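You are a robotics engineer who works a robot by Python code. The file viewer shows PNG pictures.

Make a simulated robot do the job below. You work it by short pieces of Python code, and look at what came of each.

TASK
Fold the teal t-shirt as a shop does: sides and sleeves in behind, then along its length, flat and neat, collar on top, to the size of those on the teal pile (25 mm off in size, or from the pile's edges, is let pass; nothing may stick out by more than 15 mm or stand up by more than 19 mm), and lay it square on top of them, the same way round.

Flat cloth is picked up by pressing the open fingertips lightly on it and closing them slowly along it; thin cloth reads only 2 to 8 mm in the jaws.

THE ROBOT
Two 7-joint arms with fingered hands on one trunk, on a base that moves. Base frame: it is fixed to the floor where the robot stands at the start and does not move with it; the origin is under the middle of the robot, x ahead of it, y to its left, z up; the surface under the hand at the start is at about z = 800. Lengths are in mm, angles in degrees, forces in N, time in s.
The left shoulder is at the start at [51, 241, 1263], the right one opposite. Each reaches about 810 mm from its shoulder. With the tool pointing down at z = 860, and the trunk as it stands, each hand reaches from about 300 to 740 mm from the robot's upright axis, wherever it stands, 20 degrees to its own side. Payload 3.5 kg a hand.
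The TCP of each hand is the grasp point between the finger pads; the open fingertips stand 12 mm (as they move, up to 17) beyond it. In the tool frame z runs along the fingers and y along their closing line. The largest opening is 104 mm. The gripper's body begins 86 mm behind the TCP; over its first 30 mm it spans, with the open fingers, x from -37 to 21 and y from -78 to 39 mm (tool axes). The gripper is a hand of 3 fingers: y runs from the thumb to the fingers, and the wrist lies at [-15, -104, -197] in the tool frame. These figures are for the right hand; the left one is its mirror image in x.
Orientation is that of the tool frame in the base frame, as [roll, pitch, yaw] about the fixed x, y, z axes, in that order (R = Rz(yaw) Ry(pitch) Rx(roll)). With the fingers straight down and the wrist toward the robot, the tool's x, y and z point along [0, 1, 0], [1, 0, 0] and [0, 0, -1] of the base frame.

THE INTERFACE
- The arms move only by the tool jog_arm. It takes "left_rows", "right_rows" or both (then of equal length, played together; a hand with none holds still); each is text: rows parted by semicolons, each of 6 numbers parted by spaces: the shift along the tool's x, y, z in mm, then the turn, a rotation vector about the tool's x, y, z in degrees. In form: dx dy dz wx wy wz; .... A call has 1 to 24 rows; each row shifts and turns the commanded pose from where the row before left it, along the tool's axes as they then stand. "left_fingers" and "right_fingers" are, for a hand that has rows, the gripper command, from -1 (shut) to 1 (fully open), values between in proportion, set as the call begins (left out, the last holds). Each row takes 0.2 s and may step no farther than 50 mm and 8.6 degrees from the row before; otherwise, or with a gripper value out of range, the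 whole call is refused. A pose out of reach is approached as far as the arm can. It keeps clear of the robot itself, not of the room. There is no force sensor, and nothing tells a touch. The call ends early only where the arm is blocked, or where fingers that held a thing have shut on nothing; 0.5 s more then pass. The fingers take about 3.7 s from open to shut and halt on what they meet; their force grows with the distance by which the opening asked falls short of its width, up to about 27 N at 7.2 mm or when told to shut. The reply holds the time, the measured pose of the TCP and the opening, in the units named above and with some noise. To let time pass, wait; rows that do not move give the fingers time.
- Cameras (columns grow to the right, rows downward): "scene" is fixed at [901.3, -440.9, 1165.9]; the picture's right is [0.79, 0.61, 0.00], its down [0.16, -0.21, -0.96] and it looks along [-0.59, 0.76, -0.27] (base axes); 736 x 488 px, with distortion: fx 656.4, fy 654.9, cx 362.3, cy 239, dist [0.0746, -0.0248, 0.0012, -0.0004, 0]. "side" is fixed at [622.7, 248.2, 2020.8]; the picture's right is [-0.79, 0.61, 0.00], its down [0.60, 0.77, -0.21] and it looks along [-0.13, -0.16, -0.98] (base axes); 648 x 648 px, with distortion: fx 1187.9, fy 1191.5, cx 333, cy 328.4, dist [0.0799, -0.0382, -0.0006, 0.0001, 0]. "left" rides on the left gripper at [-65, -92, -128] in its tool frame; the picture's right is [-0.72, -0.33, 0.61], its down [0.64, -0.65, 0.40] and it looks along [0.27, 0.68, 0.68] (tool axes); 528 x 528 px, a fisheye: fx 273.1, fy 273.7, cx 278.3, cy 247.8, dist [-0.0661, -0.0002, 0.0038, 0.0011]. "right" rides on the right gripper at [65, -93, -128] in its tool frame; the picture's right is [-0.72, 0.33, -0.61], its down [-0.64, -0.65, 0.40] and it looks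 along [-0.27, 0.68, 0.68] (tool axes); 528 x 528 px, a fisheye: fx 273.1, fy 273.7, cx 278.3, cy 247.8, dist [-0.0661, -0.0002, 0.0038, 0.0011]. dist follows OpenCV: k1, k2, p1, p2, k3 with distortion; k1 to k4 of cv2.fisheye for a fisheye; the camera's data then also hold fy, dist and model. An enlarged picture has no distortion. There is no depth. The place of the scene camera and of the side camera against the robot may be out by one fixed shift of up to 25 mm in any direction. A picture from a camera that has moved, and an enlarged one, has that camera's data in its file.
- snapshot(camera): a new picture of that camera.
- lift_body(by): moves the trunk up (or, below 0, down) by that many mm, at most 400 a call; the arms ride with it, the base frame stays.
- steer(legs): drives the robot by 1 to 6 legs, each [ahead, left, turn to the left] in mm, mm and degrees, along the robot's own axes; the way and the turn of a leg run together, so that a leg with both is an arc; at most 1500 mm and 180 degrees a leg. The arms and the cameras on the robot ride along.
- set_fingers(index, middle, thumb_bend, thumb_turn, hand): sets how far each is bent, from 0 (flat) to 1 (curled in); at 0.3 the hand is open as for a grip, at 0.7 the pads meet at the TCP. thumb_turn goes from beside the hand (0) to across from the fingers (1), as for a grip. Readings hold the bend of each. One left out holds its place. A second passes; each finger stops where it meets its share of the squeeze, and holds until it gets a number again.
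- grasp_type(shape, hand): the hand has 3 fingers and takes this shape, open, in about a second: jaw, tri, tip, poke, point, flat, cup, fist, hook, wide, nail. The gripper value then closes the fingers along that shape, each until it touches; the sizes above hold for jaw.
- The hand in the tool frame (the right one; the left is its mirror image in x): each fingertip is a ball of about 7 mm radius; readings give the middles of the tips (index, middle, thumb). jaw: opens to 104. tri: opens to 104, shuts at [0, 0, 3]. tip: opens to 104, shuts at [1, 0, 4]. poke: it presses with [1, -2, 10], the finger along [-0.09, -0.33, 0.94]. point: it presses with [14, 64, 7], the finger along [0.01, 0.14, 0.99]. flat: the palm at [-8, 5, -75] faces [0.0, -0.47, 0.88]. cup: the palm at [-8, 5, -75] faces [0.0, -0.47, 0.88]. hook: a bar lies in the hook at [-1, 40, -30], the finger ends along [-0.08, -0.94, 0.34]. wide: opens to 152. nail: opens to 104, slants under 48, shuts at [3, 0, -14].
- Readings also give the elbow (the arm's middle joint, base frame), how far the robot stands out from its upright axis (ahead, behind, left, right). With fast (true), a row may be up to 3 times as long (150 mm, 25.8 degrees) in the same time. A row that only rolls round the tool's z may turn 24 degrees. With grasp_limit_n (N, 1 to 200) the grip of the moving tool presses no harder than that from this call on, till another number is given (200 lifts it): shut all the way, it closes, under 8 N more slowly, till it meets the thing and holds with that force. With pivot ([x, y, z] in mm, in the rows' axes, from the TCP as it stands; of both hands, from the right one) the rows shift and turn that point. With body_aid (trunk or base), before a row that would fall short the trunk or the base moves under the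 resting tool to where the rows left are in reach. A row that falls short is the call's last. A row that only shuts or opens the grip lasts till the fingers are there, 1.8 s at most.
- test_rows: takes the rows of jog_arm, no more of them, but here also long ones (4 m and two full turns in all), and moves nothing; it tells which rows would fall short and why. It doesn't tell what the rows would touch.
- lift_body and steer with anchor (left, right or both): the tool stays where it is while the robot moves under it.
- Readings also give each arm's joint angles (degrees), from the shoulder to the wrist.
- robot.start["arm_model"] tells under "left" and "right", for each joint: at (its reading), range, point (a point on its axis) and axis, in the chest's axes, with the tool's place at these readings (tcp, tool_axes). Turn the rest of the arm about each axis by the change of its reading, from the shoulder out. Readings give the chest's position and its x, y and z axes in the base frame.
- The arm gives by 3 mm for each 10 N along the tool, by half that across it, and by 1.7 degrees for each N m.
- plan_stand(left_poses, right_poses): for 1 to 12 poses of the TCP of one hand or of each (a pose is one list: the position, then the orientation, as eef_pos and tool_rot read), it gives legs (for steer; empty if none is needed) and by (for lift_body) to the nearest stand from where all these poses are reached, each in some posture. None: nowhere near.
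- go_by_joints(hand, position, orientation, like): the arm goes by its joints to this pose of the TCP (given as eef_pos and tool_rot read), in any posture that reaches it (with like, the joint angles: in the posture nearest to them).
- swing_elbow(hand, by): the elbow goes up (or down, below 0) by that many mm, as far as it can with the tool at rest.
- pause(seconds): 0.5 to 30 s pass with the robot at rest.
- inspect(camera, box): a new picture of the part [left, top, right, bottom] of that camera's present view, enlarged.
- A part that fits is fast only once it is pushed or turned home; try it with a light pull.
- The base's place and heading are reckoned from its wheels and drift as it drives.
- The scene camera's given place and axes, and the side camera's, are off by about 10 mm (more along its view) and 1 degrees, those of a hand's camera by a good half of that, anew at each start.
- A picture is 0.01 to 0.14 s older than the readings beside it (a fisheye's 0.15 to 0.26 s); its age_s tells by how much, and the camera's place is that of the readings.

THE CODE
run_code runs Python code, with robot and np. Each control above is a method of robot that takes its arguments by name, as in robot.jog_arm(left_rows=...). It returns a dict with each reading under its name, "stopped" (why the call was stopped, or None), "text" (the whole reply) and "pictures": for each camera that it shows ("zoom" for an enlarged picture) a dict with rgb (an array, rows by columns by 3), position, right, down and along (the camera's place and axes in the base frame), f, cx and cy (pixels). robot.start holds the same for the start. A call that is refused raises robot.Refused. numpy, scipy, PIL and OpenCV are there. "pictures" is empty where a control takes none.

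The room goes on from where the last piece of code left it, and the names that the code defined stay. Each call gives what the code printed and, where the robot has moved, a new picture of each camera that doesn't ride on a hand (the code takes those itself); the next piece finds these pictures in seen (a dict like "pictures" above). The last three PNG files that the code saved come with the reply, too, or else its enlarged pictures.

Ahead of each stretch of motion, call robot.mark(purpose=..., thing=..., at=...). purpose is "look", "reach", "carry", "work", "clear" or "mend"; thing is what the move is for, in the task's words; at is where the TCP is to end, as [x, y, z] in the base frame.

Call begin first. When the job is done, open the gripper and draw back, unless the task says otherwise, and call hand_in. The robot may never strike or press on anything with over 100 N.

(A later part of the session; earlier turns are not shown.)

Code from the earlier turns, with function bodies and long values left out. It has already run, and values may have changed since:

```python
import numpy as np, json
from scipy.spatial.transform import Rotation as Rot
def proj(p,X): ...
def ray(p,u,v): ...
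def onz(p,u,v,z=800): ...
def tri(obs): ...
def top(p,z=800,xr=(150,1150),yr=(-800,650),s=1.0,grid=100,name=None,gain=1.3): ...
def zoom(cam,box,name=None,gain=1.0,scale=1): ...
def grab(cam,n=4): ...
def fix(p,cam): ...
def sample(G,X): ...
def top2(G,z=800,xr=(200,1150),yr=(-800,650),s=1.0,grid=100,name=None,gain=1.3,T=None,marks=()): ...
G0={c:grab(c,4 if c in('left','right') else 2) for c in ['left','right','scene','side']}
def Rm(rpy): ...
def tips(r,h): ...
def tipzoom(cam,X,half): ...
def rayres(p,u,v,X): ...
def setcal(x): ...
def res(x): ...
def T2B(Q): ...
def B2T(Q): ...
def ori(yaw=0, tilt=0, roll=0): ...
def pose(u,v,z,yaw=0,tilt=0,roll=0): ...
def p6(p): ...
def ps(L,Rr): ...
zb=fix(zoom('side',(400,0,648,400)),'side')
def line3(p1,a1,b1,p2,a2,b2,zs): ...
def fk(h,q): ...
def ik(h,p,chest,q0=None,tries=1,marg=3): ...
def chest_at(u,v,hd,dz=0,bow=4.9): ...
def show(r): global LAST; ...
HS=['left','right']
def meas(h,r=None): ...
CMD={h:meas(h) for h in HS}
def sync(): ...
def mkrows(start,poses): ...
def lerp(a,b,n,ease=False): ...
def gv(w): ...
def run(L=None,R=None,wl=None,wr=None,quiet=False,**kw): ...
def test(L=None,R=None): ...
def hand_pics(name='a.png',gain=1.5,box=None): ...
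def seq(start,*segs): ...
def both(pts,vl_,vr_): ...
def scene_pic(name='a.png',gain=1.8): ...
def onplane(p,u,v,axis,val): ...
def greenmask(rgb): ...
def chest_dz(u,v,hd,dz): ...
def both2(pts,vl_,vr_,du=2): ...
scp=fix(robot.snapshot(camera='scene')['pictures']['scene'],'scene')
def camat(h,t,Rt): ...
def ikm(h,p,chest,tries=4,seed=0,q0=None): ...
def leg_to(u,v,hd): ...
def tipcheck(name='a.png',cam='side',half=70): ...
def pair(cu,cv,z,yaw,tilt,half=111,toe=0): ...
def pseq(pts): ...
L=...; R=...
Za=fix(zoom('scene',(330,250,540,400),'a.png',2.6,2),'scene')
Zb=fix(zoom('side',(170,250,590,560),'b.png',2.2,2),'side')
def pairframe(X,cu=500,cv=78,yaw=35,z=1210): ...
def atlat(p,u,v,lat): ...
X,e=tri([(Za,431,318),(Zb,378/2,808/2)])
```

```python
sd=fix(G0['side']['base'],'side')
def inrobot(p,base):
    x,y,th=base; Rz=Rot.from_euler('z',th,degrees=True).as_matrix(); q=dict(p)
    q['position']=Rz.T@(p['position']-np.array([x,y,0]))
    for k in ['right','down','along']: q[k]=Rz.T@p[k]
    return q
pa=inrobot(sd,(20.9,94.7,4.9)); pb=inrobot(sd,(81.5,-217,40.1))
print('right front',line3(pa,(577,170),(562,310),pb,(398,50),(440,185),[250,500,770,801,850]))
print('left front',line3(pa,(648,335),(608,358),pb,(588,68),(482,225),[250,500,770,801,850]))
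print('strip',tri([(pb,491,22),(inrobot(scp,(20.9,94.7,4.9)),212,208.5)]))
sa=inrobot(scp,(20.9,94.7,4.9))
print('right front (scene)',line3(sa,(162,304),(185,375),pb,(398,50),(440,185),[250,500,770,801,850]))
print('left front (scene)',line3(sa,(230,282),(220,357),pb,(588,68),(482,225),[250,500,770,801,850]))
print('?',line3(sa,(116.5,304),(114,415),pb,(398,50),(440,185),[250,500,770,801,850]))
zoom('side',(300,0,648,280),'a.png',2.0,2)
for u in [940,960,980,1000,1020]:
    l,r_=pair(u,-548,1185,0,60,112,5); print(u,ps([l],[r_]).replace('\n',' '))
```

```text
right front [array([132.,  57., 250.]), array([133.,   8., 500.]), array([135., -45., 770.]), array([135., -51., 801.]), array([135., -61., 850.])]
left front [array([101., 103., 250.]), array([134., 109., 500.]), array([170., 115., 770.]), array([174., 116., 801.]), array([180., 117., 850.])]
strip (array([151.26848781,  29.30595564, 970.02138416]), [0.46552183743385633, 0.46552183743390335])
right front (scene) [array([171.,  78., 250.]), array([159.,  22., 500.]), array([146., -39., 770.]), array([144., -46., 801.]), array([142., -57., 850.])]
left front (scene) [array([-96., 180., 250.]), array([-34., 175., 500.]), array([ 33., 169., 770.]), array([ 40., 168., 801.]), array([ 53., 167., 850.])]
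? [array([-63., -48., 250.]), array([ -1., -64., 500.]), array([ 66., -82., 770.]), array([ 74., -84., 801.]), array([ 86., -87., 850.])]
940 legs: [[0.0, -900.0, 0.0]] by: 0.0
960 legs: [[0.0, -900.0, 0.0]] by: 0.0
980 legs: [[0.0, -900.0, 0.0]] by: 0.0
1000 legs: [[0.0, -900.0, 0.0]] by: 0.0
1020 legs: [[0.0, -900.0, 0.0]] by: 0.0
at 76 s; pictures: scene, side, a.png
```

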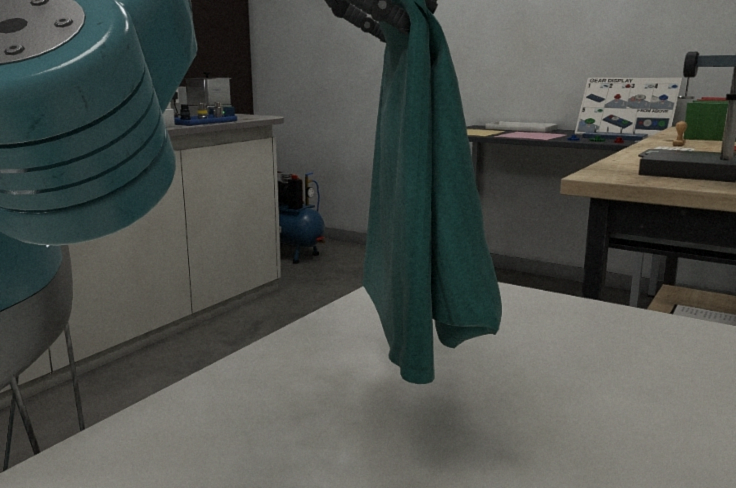

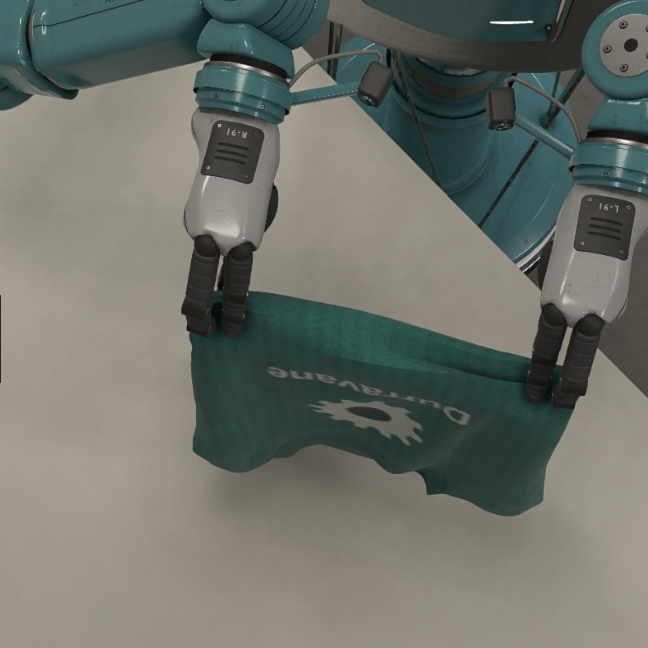

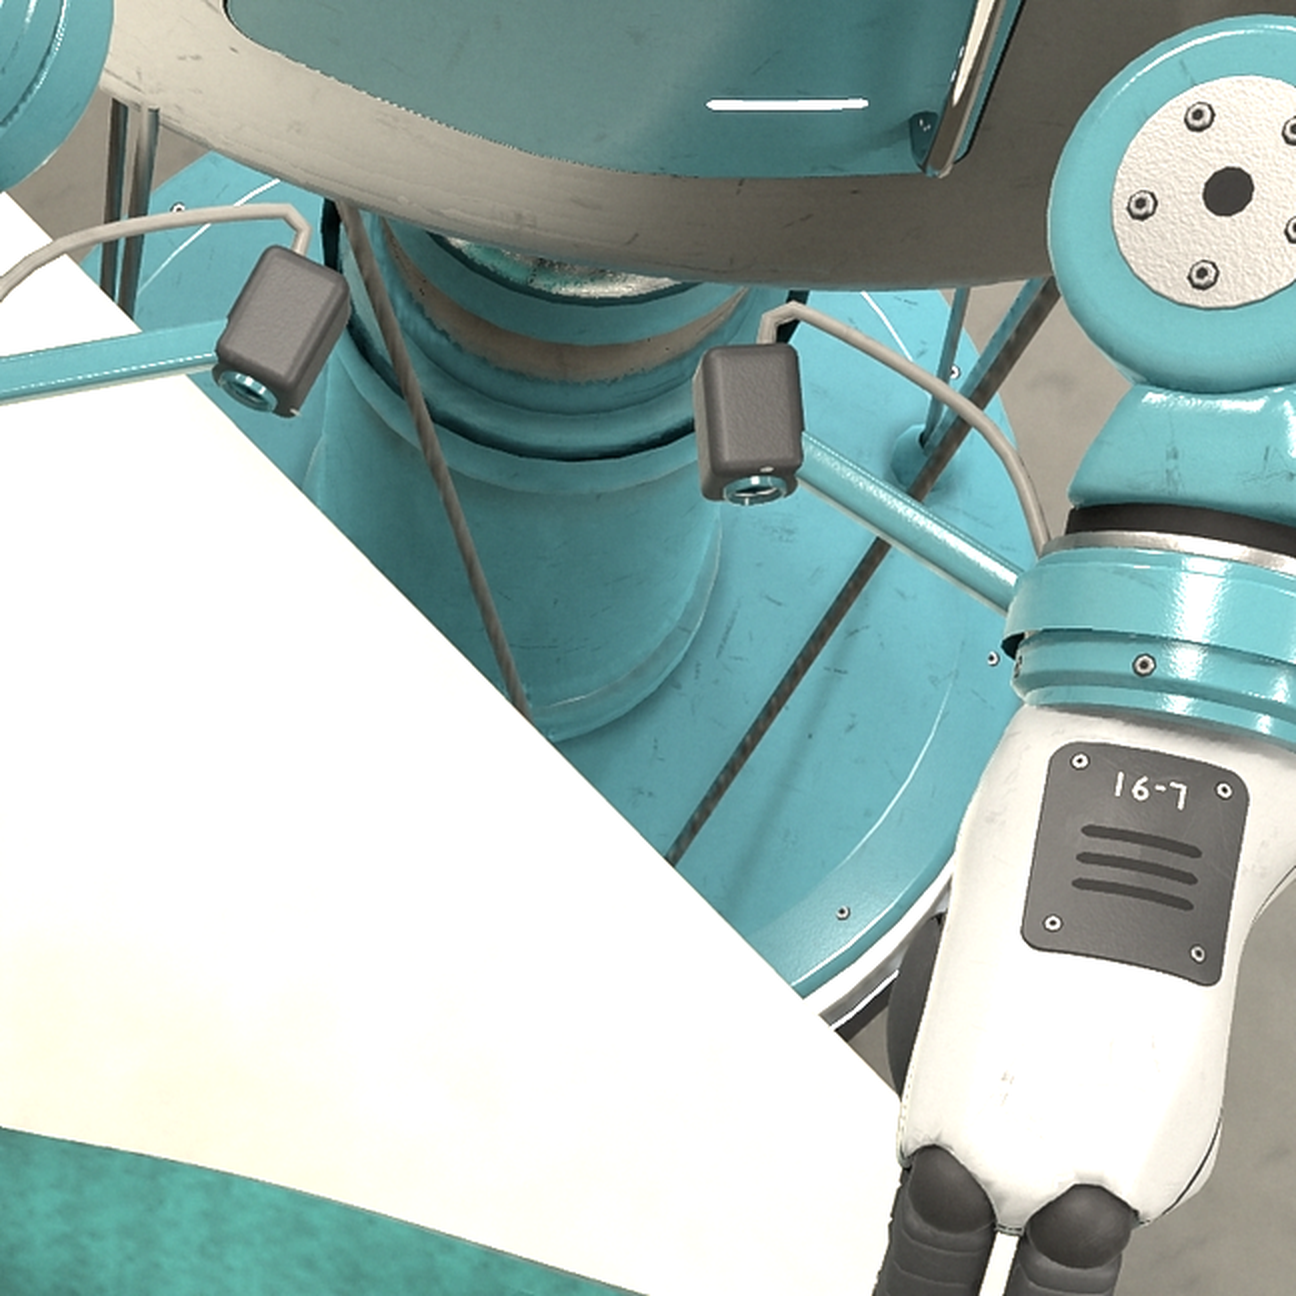

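```python
lg=leg_to(70,-522,-1); print(lg)
r=robot.steer(legs=[lg]); show(r); sync()
G7={h:grab(h,3) for h in HS}
hand_pics('c.png',1.5)
top2(G7['left'],z=802,xr=(250,1100),yr=(-850,100),s=1.1,grid=50,T=T2B,name='a.png')
top2(G7['right'],z=802,xr=(250,1100),yr=(-850,100),s=1.1,grid=50,T=T2B,name='b.png');
```

```text
[-77.87675796286496, -290.6115005704165, -35.93]
left T [ 613.  -421.4 1210. ] rot [138.0, -0.1, 95.0] w 0.0 q [146.9, 30.5, -123.0, 130.9, 37.6, -76.1, 115.1] elb [ 335. -159. 1399.] tips [[-5.2, 2.0, 3.7], [11.6, 0.0, 5.5], [-4.7, -17.1, 4.3]]
right T [ 611.7 -645.9 1210. ] rot [138.2, 0.0, 94.7] w 0.0 q [81.0, 29.0, -53.1, 131.2, 12.8, -104.4, 60.7] elb [ 414. -898. 1141.] tips [[4.5, 0.1, 2.9], [-12.5, 4.7, 5.7], [-7.5, -17.3, 3.2]]
stopped None t 78.2 base [127.2, -519.8, 5.3] chest [ 126. -531. 1205.] bow 7.4 [-299.0, 455.0]
at 79 s; pictures: scene, side, c.png, a.png, b.png
```

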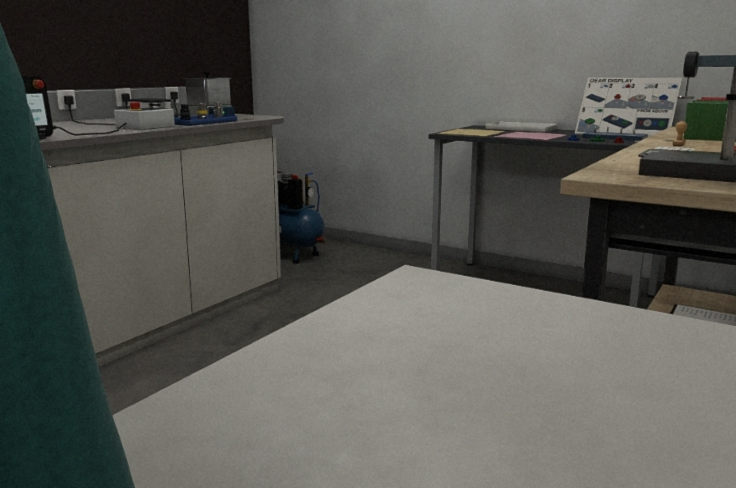

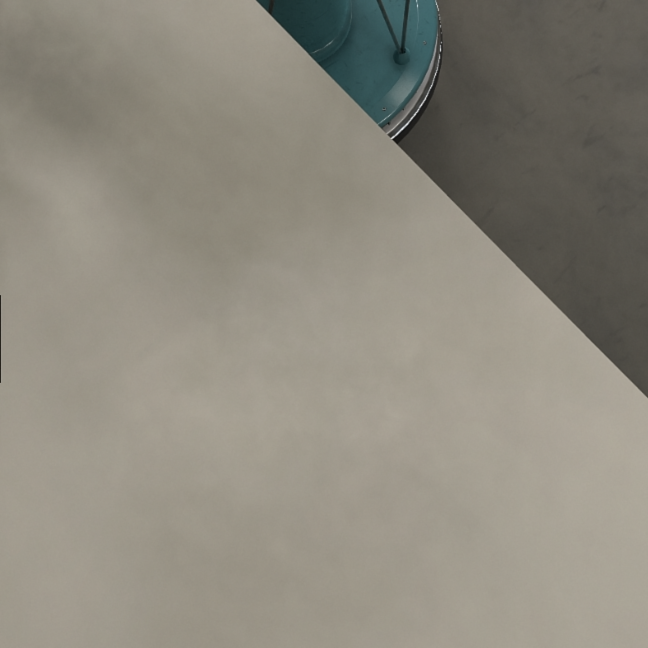

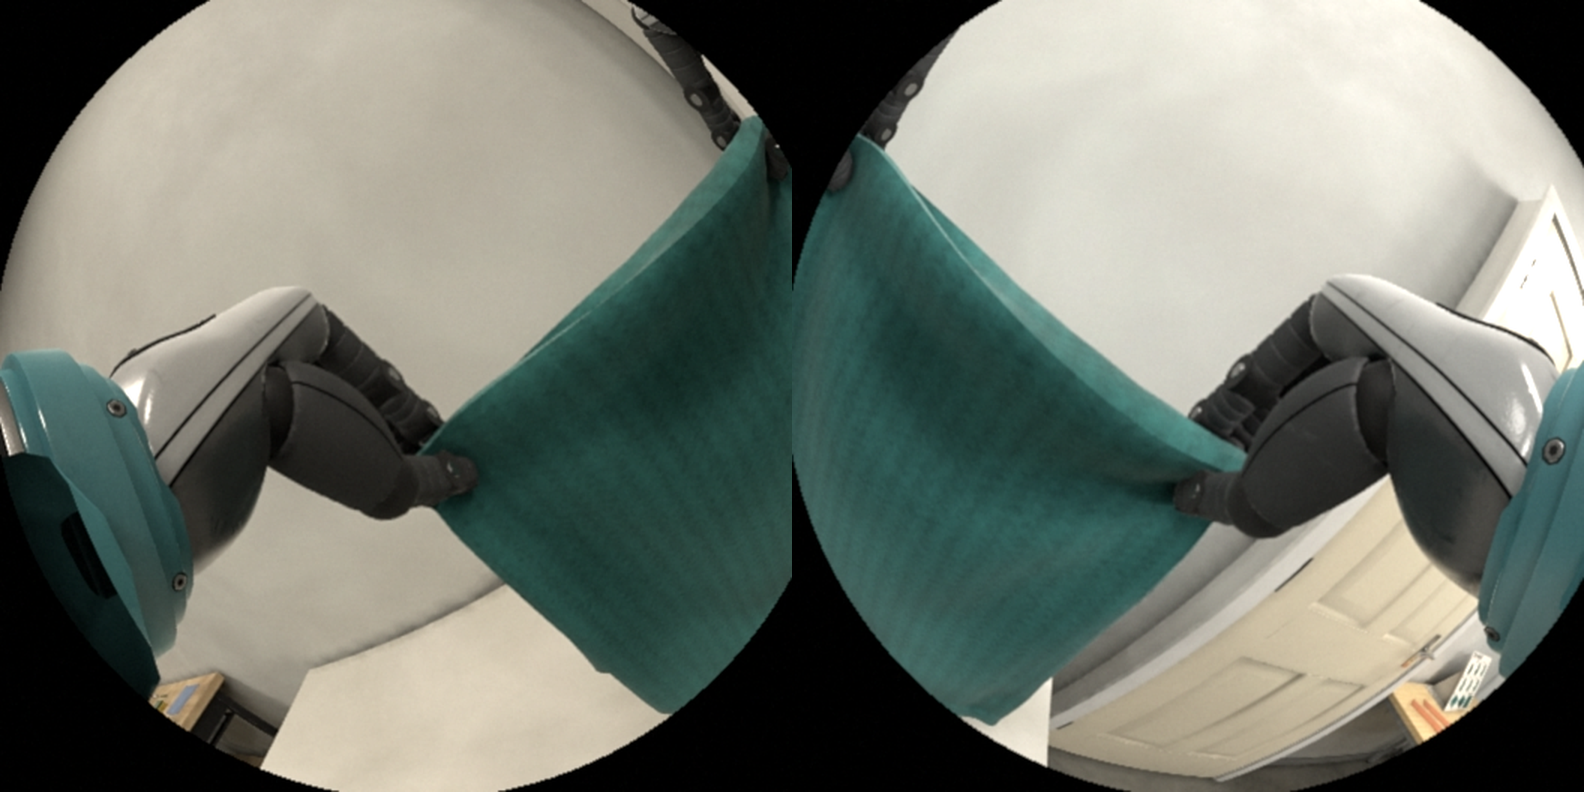

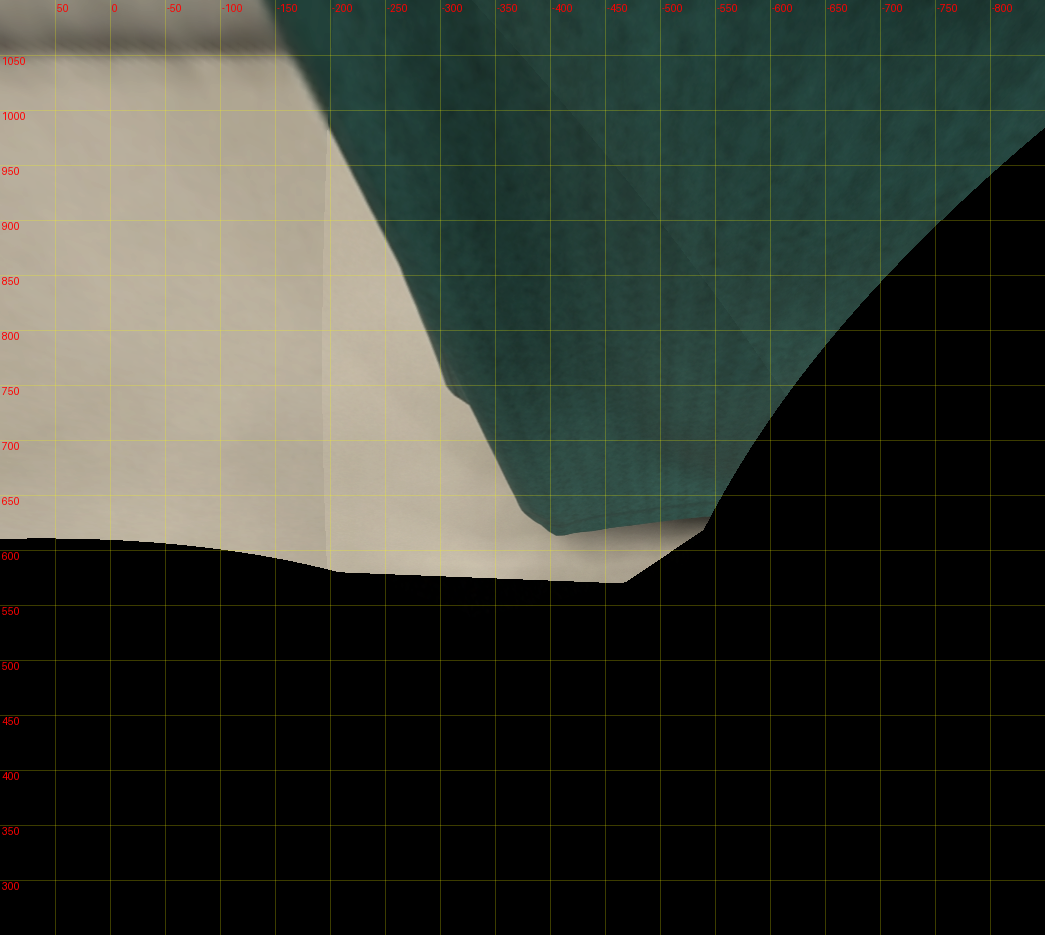

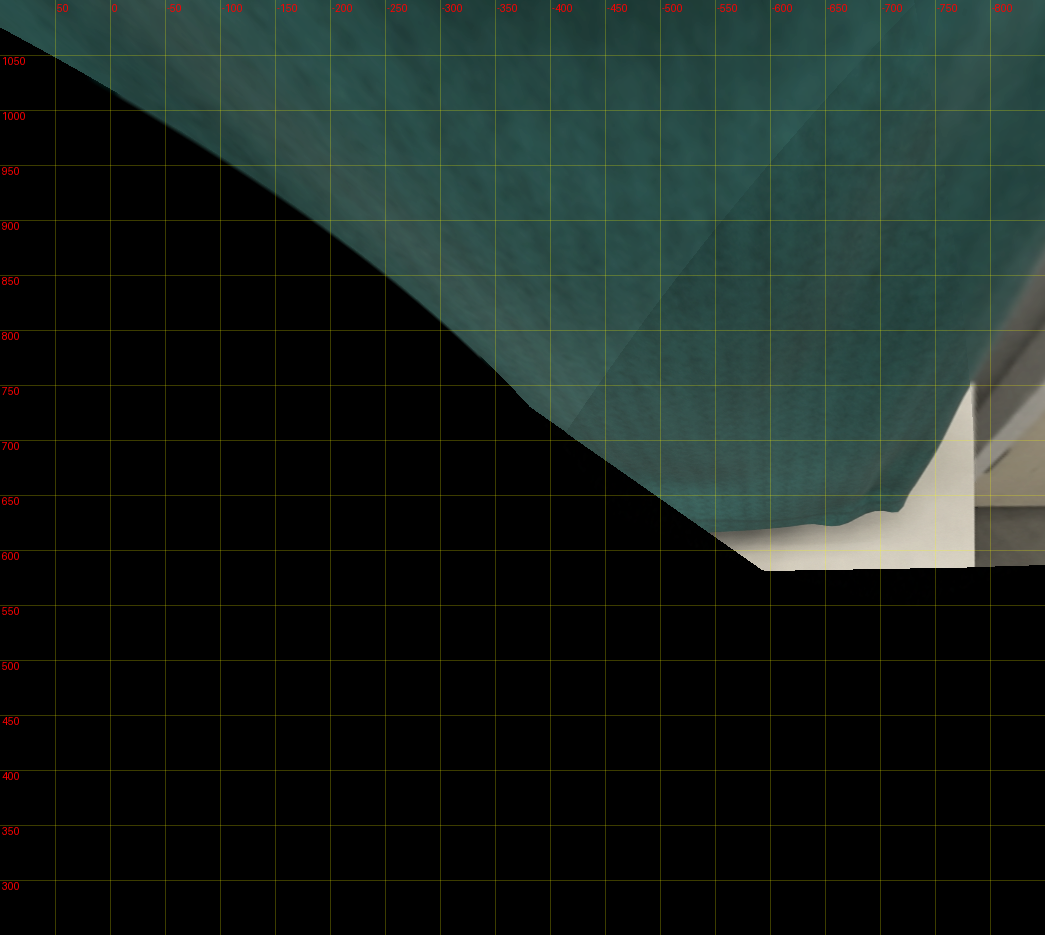

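```python
X,e=tri([(inrobot(zb,(0.1,-1.3,0)),318,268),(pa,485,223)]); print('right anchor',X.round(),e)
la=onz(pb,548,119,X[2]); print('left anchor',la.round())
Zs=fix(zoom('side',(340,0,460,150),'c.png',2.0,1),'side')
now=inrobot(sd,LAST['robot x, y, heading']); print('left anchor now',onz(now,401,57,X[2]).round())
top2(G7['left'],z=802,xr=(550,1120),yr=(-300,600),s=1.5,grid=50,T=T2B,name='a.png')
hand_pics('b.png',1.8,(220,250,360,390))
print(B2T([*LAST['robot x, y, heading'][:2],0]))
```

```text
right anchor [  34. -186.  137.] [2.3625634354835343, 2.362563435483483]
left anchor [-126.  175.  137.]
left anchor now [-117.  129.  137.]
[  79.8427522  -529.14744157    0.        ]
at 80 s; pictures: c.png, a.png, b.png
```

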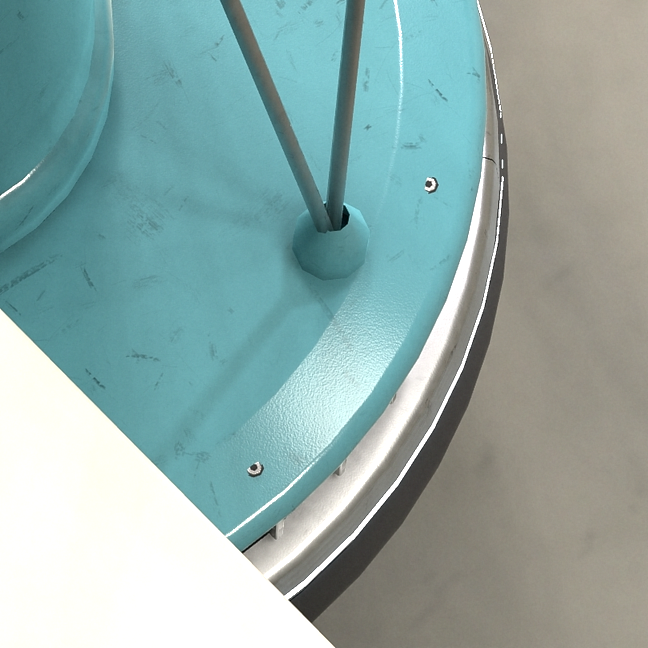

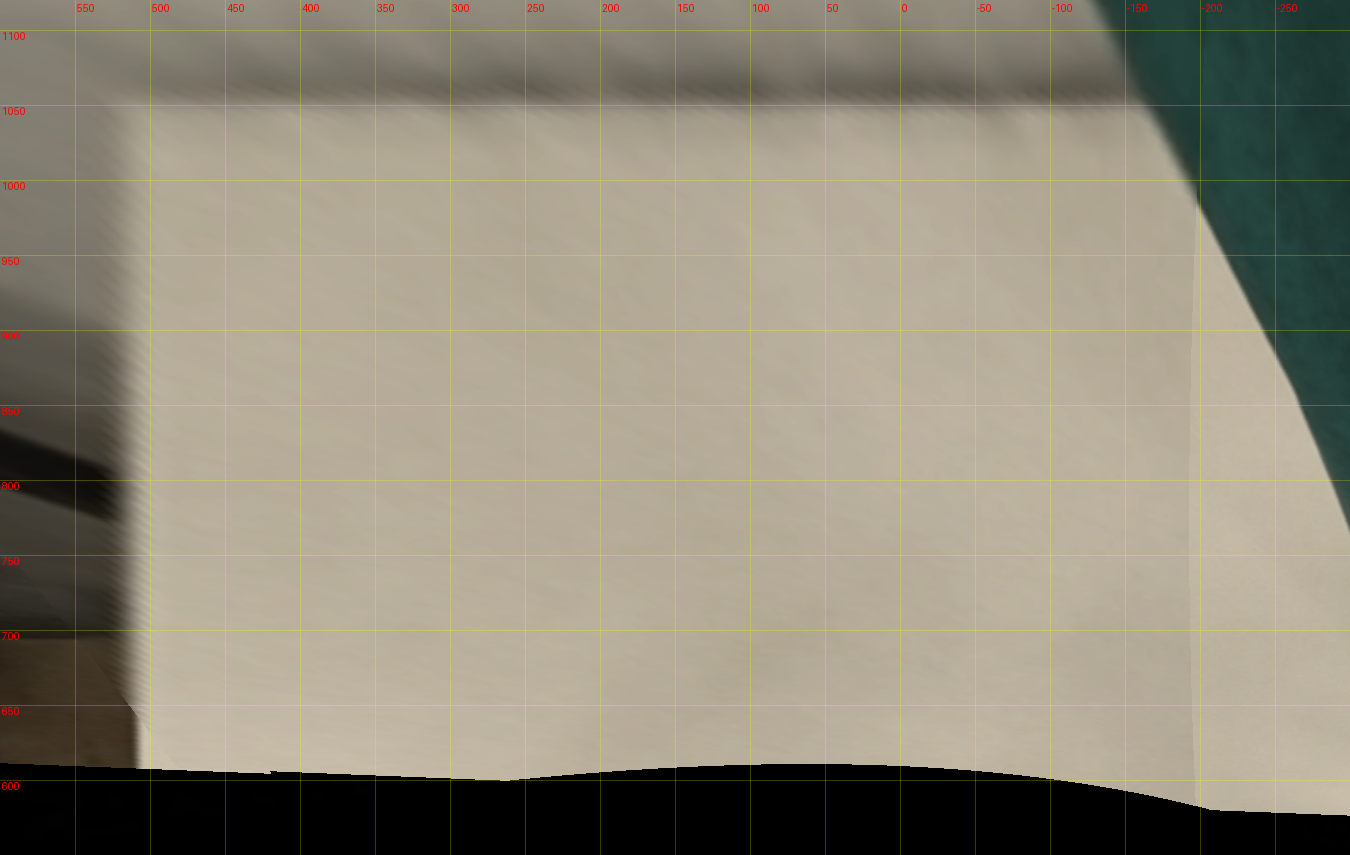

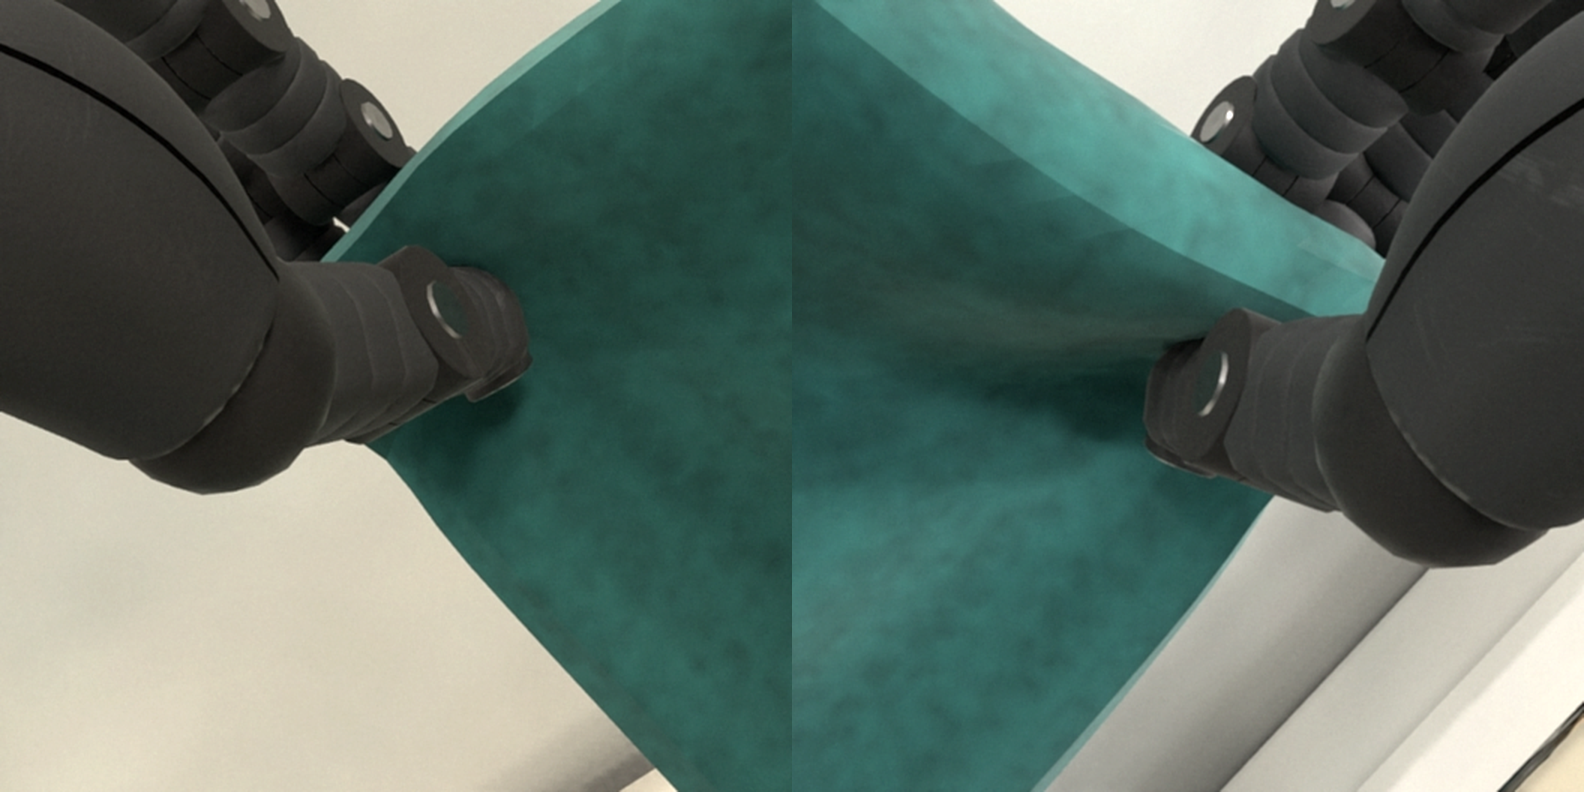

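```python
r=robot.steer(legs=[[41,2,-0.8]]); show(r)
r=robot.lift_body(by=-50,anchor='both'); show(r); sync()
l,r_=B2T(CMD['left'][0]),B2T(CMD['right'][0]); c0=(l+r_)/2; y0=np.degrees(np.arctan2(-(l-r_)[0],(l-r_)[1])); print(c0,y0,np.linalg.norm(l-r_))
for uu,tl,toe in [(975,58,3),(985,60,5),(992,60,7)]:
    L,R=pseq([(c0[0],c0[1],c0[2],y0,42,112,0,0),(800,-550,1212,0,50,112,0,4),(940,-553,1208,0,tl,112,toe,5),(uu,-553,1200,0,tl,112,toe,3),(uu,-553,1183,0,tl,112,toe,2),(935,-553,1150,0,tl-3,112,2,3)])
    print(uu); test(L,R)
```

```text
left T [ 655.6 -427.3 1209.3] rot [138.0, -0.1, 94.2] w 0.0 q [146.8, 30.5, -123.0, 130.9, 37.6, -76.1, 115.1] elb [ 380. -160. 1399.] tips [[-5.2, 2.0, 3.7], [11.6, 0.0, 5.5], [-4.7, -17.1, 4.3]]
right T [ 651.2 -651.8 1209.1] rot [138.3, 0.0, 94.0] w 0.0 q [81.0, 29.0, -53.1, 131.2, 12.8, -104.4, 60.7] elb [ 450. -901. 1141.] tips [[4.5, 0.1, 2.9], [-12.5, 4.7, 5.7], [-7.5, -17.3, 3.2]]
stopped None t 81.3 base [165.5, -516.8, 4.6] chest [ 167. -530. 1204.] bow 7.5 [-299.0, 455.0]
left T [ 654.2 -427.3 1210.2] rot [137.9, -0.1, 94.2] w 0.0 q [155.8, 32.7, -118.2, 129.6, 47.4, -74.3, 108.0] elb [ 369. -151. 1365.] tips [[-5.2, 2.0, 3.7], [11.6, 0.0, 5.5], [-4.7, -17.1, 4.3]]
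right T [ 649.8 -651.6 1210.4] rot [138.2, 0.0, 93.9] w 0.0 q [90.3, 25.4, -47.8, 129.9, 19.0, -110.8, 57.4] elb [ 477. -886. 1123.] tips [[4.5, 0.1, 2.9], [-10.0, 4.3, 5.2], [-7.5, -17.3, 3.2]]
stopped None t 82.9 base [165.6, -516.8, 4.6] chest [ 182. -530. 1154.] bow 9.9 [-249.0, 505.0]
[ 651.99236922 -539.44638564 1210.3       ] -1.1062164206500085 224.36419054742223
975
every row is in reach
left fingertips at the last pose, as now bent (base frame): [[975.0, -360.0, 1149.0], [974.0, -344.0, 1146.0], [964.0, -360.0, 1132.0]]
right fingertips at the last pose, as now bent (base frame): [[993.0, -573.0, 1148.0], [999.0, -587.0, 1151.0], [985.0, -586.0, 1134.0]]
985
every row is in reach
left fingertips at the last pose, as now bent (base frame): [[975.0, -360.0, 1149.0], [974.0, -344.0, 1147.0], [964.0, -360.0, 1132.0]]
right fingertips at the last pose, as now bent (base frame): [[993.0, -572.0, 1148.0], [999.0, -587.0, 1151.0], [985.0, -586.0, 1134.0]]
992
every row is in reach
left fingertips at the last pose, as now bent (base frame): [[975.0, -360.0, 1149.0], [974.0, -344.0, 1147.0], [964.0, -360.0, 1132.0]]
right fingertips at the last pose, as now bent (base frame): [[993.0, -572.0, 1148.0], [999.0, -587.0, 1151.0], [985.0, -586.0, 1133.0]]
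at 83 s; pictures: scene, side
```

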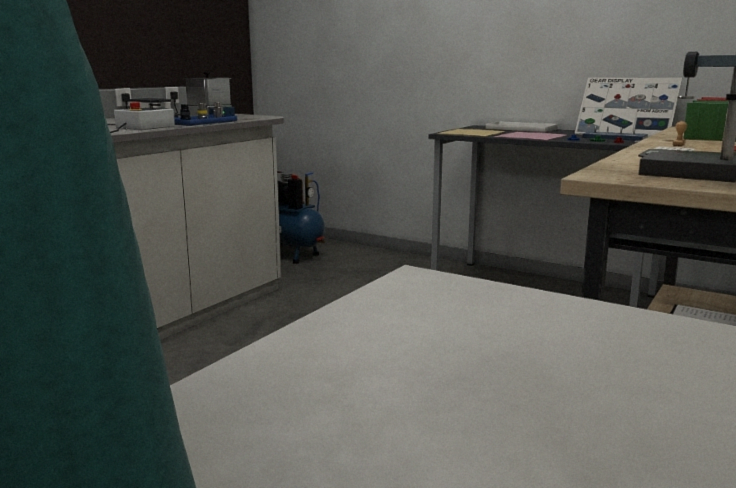

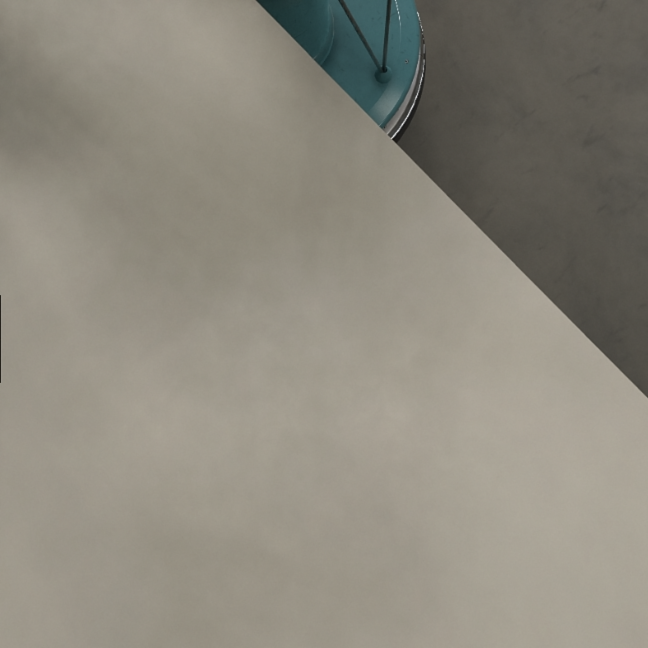

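```python
L,R=pseq([(c0[0],c0[1],c0[2],y0,42,112,0,0),(670,-542,1212,-0.8,43,112,0,1),(800,-551,1213,0,50,112,0,4),(930,-553,1210,0,57,112,3,5),(975,-553,1204,0,60,112,5,3),(988,-553,1197,0,60,112,5,3)])
r=run(L,R)
G8={h:grab(h,3) for h in HS}
hand_pics('c.png',1.5)
top2(G8['left'],z=802,xr=(750,1150),yr=(-850,100),s=1.1,grid=50,T=T2B,name='a.png')
top2(G8['right'],z=802,xr=(750,1150),yr=(-850,100),s=1.1,grid=50,T=T2B,name='b.png');
```

```text
left T [ 988.2 -440.5 1196.3] rot [120.3, -0.1, 90.4] w 0.0 q [111.7, 1.9, -114.4, 29.1, 5.6, -21.8, 109.8] elb [ 504. -311. 1198.] tips [[-5.2, 2.0, 3.7], [11.6, 0.0, 5.5], [-4.7, -17.1, 4.3]]
right T [ 988.7 -664.4 1195.8] rot [120.0, 0.1, 100.2] w 0.0 q [96.4, 2.5, -48.9, 29.1, -9.5, -16.0, 58.0] elb [ 502. -767. 1148.] tips [[4.5, 0.1, 2.9], [-10.0, 4.3, 5.2], [-5.9, -16.9, 3.3]]
stopped None t 87.8 base [165.6, -516.8, 4.6] chest [ 183. -530. 1152.] bow 10.1 [-249.0, 505.0]
at 88 s; pictures: scene, side, c.png, a.png, b.png
```

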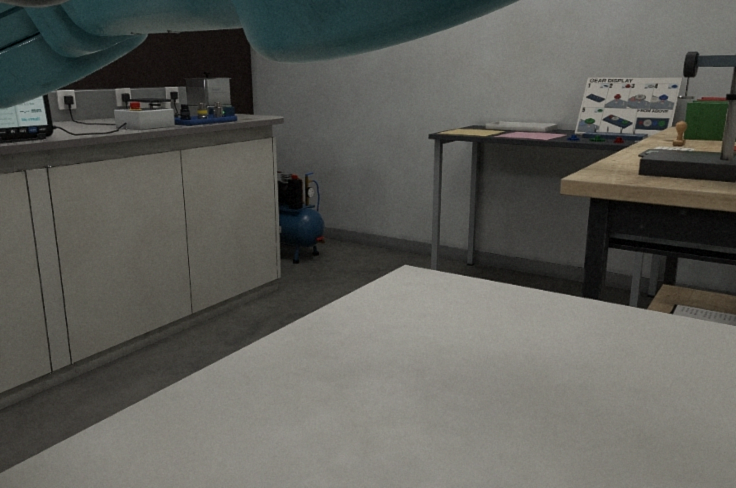

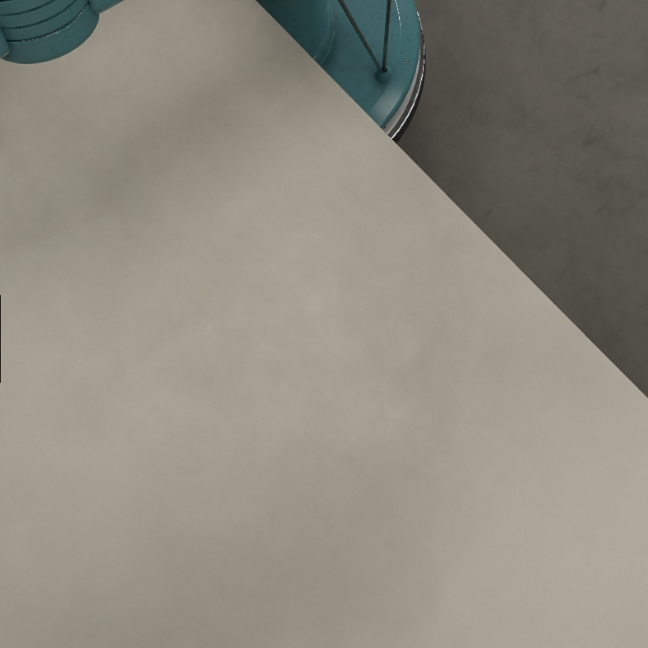

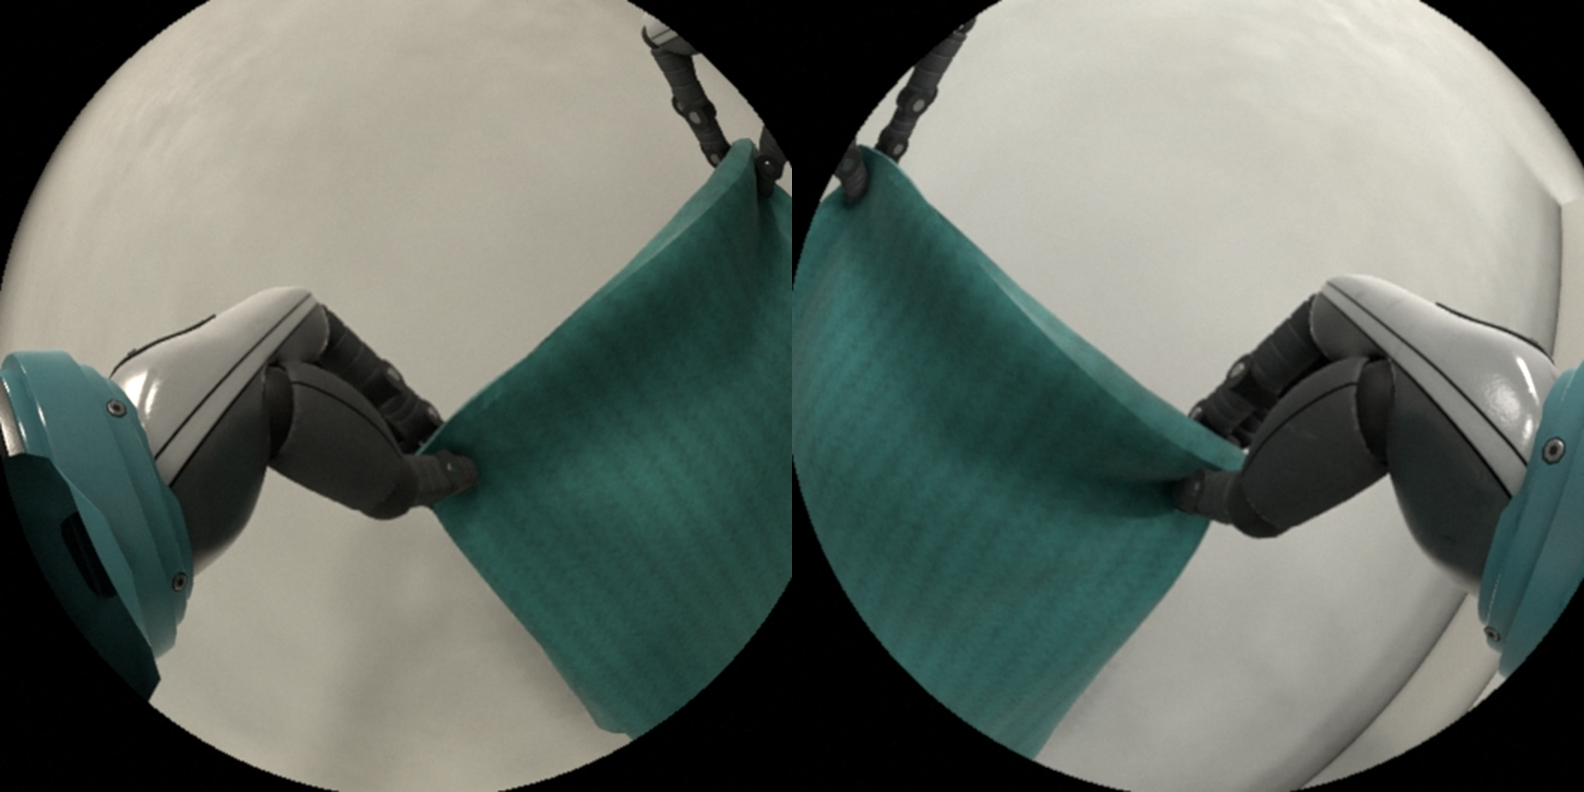

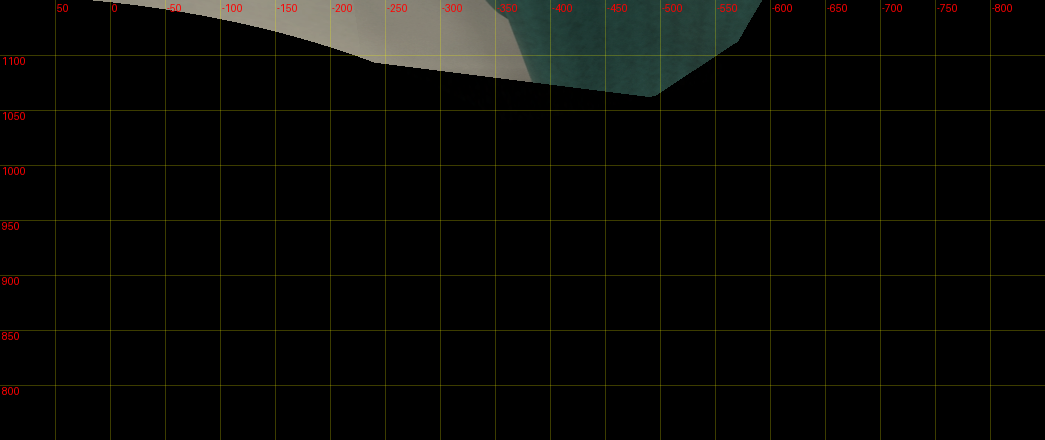

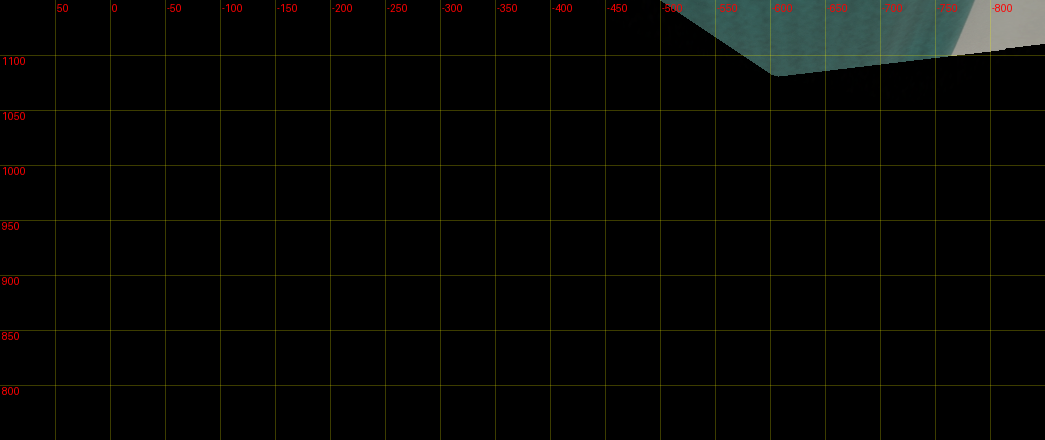

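```python
L,R=pseq([(988,-553,1197,0,60,112,5,0),(984,-553,1180,0,59,112,5,2),(966,-553,1168,0,57,112,4,2),(940,-553,1149,0,53,112,2,2),(888,-553,1100,0,45,112,0,4),(820,-553,1032,0,36,112,0,5)])
test(L,R)
r=run(L,R)
G9={h:grab(h,3) for h in HS}
hand_pics('c.png',1.5)
top2(G9['left'],z=853,xr=(700,1100),yr=(-800,-200),s=1.6,grid=50,T=T2B,name='a.png')
top2(G9['right'],z=853,xr=(700,1100),yr=(-850,-250),s=1.6,grid=50,T=T2B,name='b.png');
```

```text
every row is in reach
left fingertips at the last pose, as now bent (base frame): [[861.0, -370.0, 1030.0], [858.0, -354.0, 1028.0], [845.0, -371.0, 1018.0]]
right fingertips at the last pose, as now bent (base frame): [[878.0, -583.0, 1029.0], [885.0, -598.0, 1030.0], [865.0, -595.0, 1019.0]]
left T [ 820.3 -441.1 1031.4] rot [144.0, 0.1, 95.0] w 0.0 q [118.6, 22.6, -119.5, 94.5, 24.2, -60.8, 106.8] elb [ 485. -202. 1229.] tips [[-5.2, 2.0, 3.7], [11.5, 1.0, 3.5], [-4.7, -17.1, 4.3]]
right T [ 820.8 -665.1 1031.2] rot [143.8, 0.1, 95.1] w 0.0 q [71.6, 25.3, -54.1, 95.9, 5.5, -67.9, 55.6] elb [ 453. -882. 1031.] tips [[4.5, 0.1, 2.9], [-9.7, 3.5, 5.2], [-5.9, -16.9, 3.3]]
stopped None t 92.0 base [165.6, -516.8, 4.6] chest [ 183. -530. 1154.] bow 10.0 [-249.0, 505.0]
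at 92 s; pictures: scene, side, c.png, a.png, b.png
```

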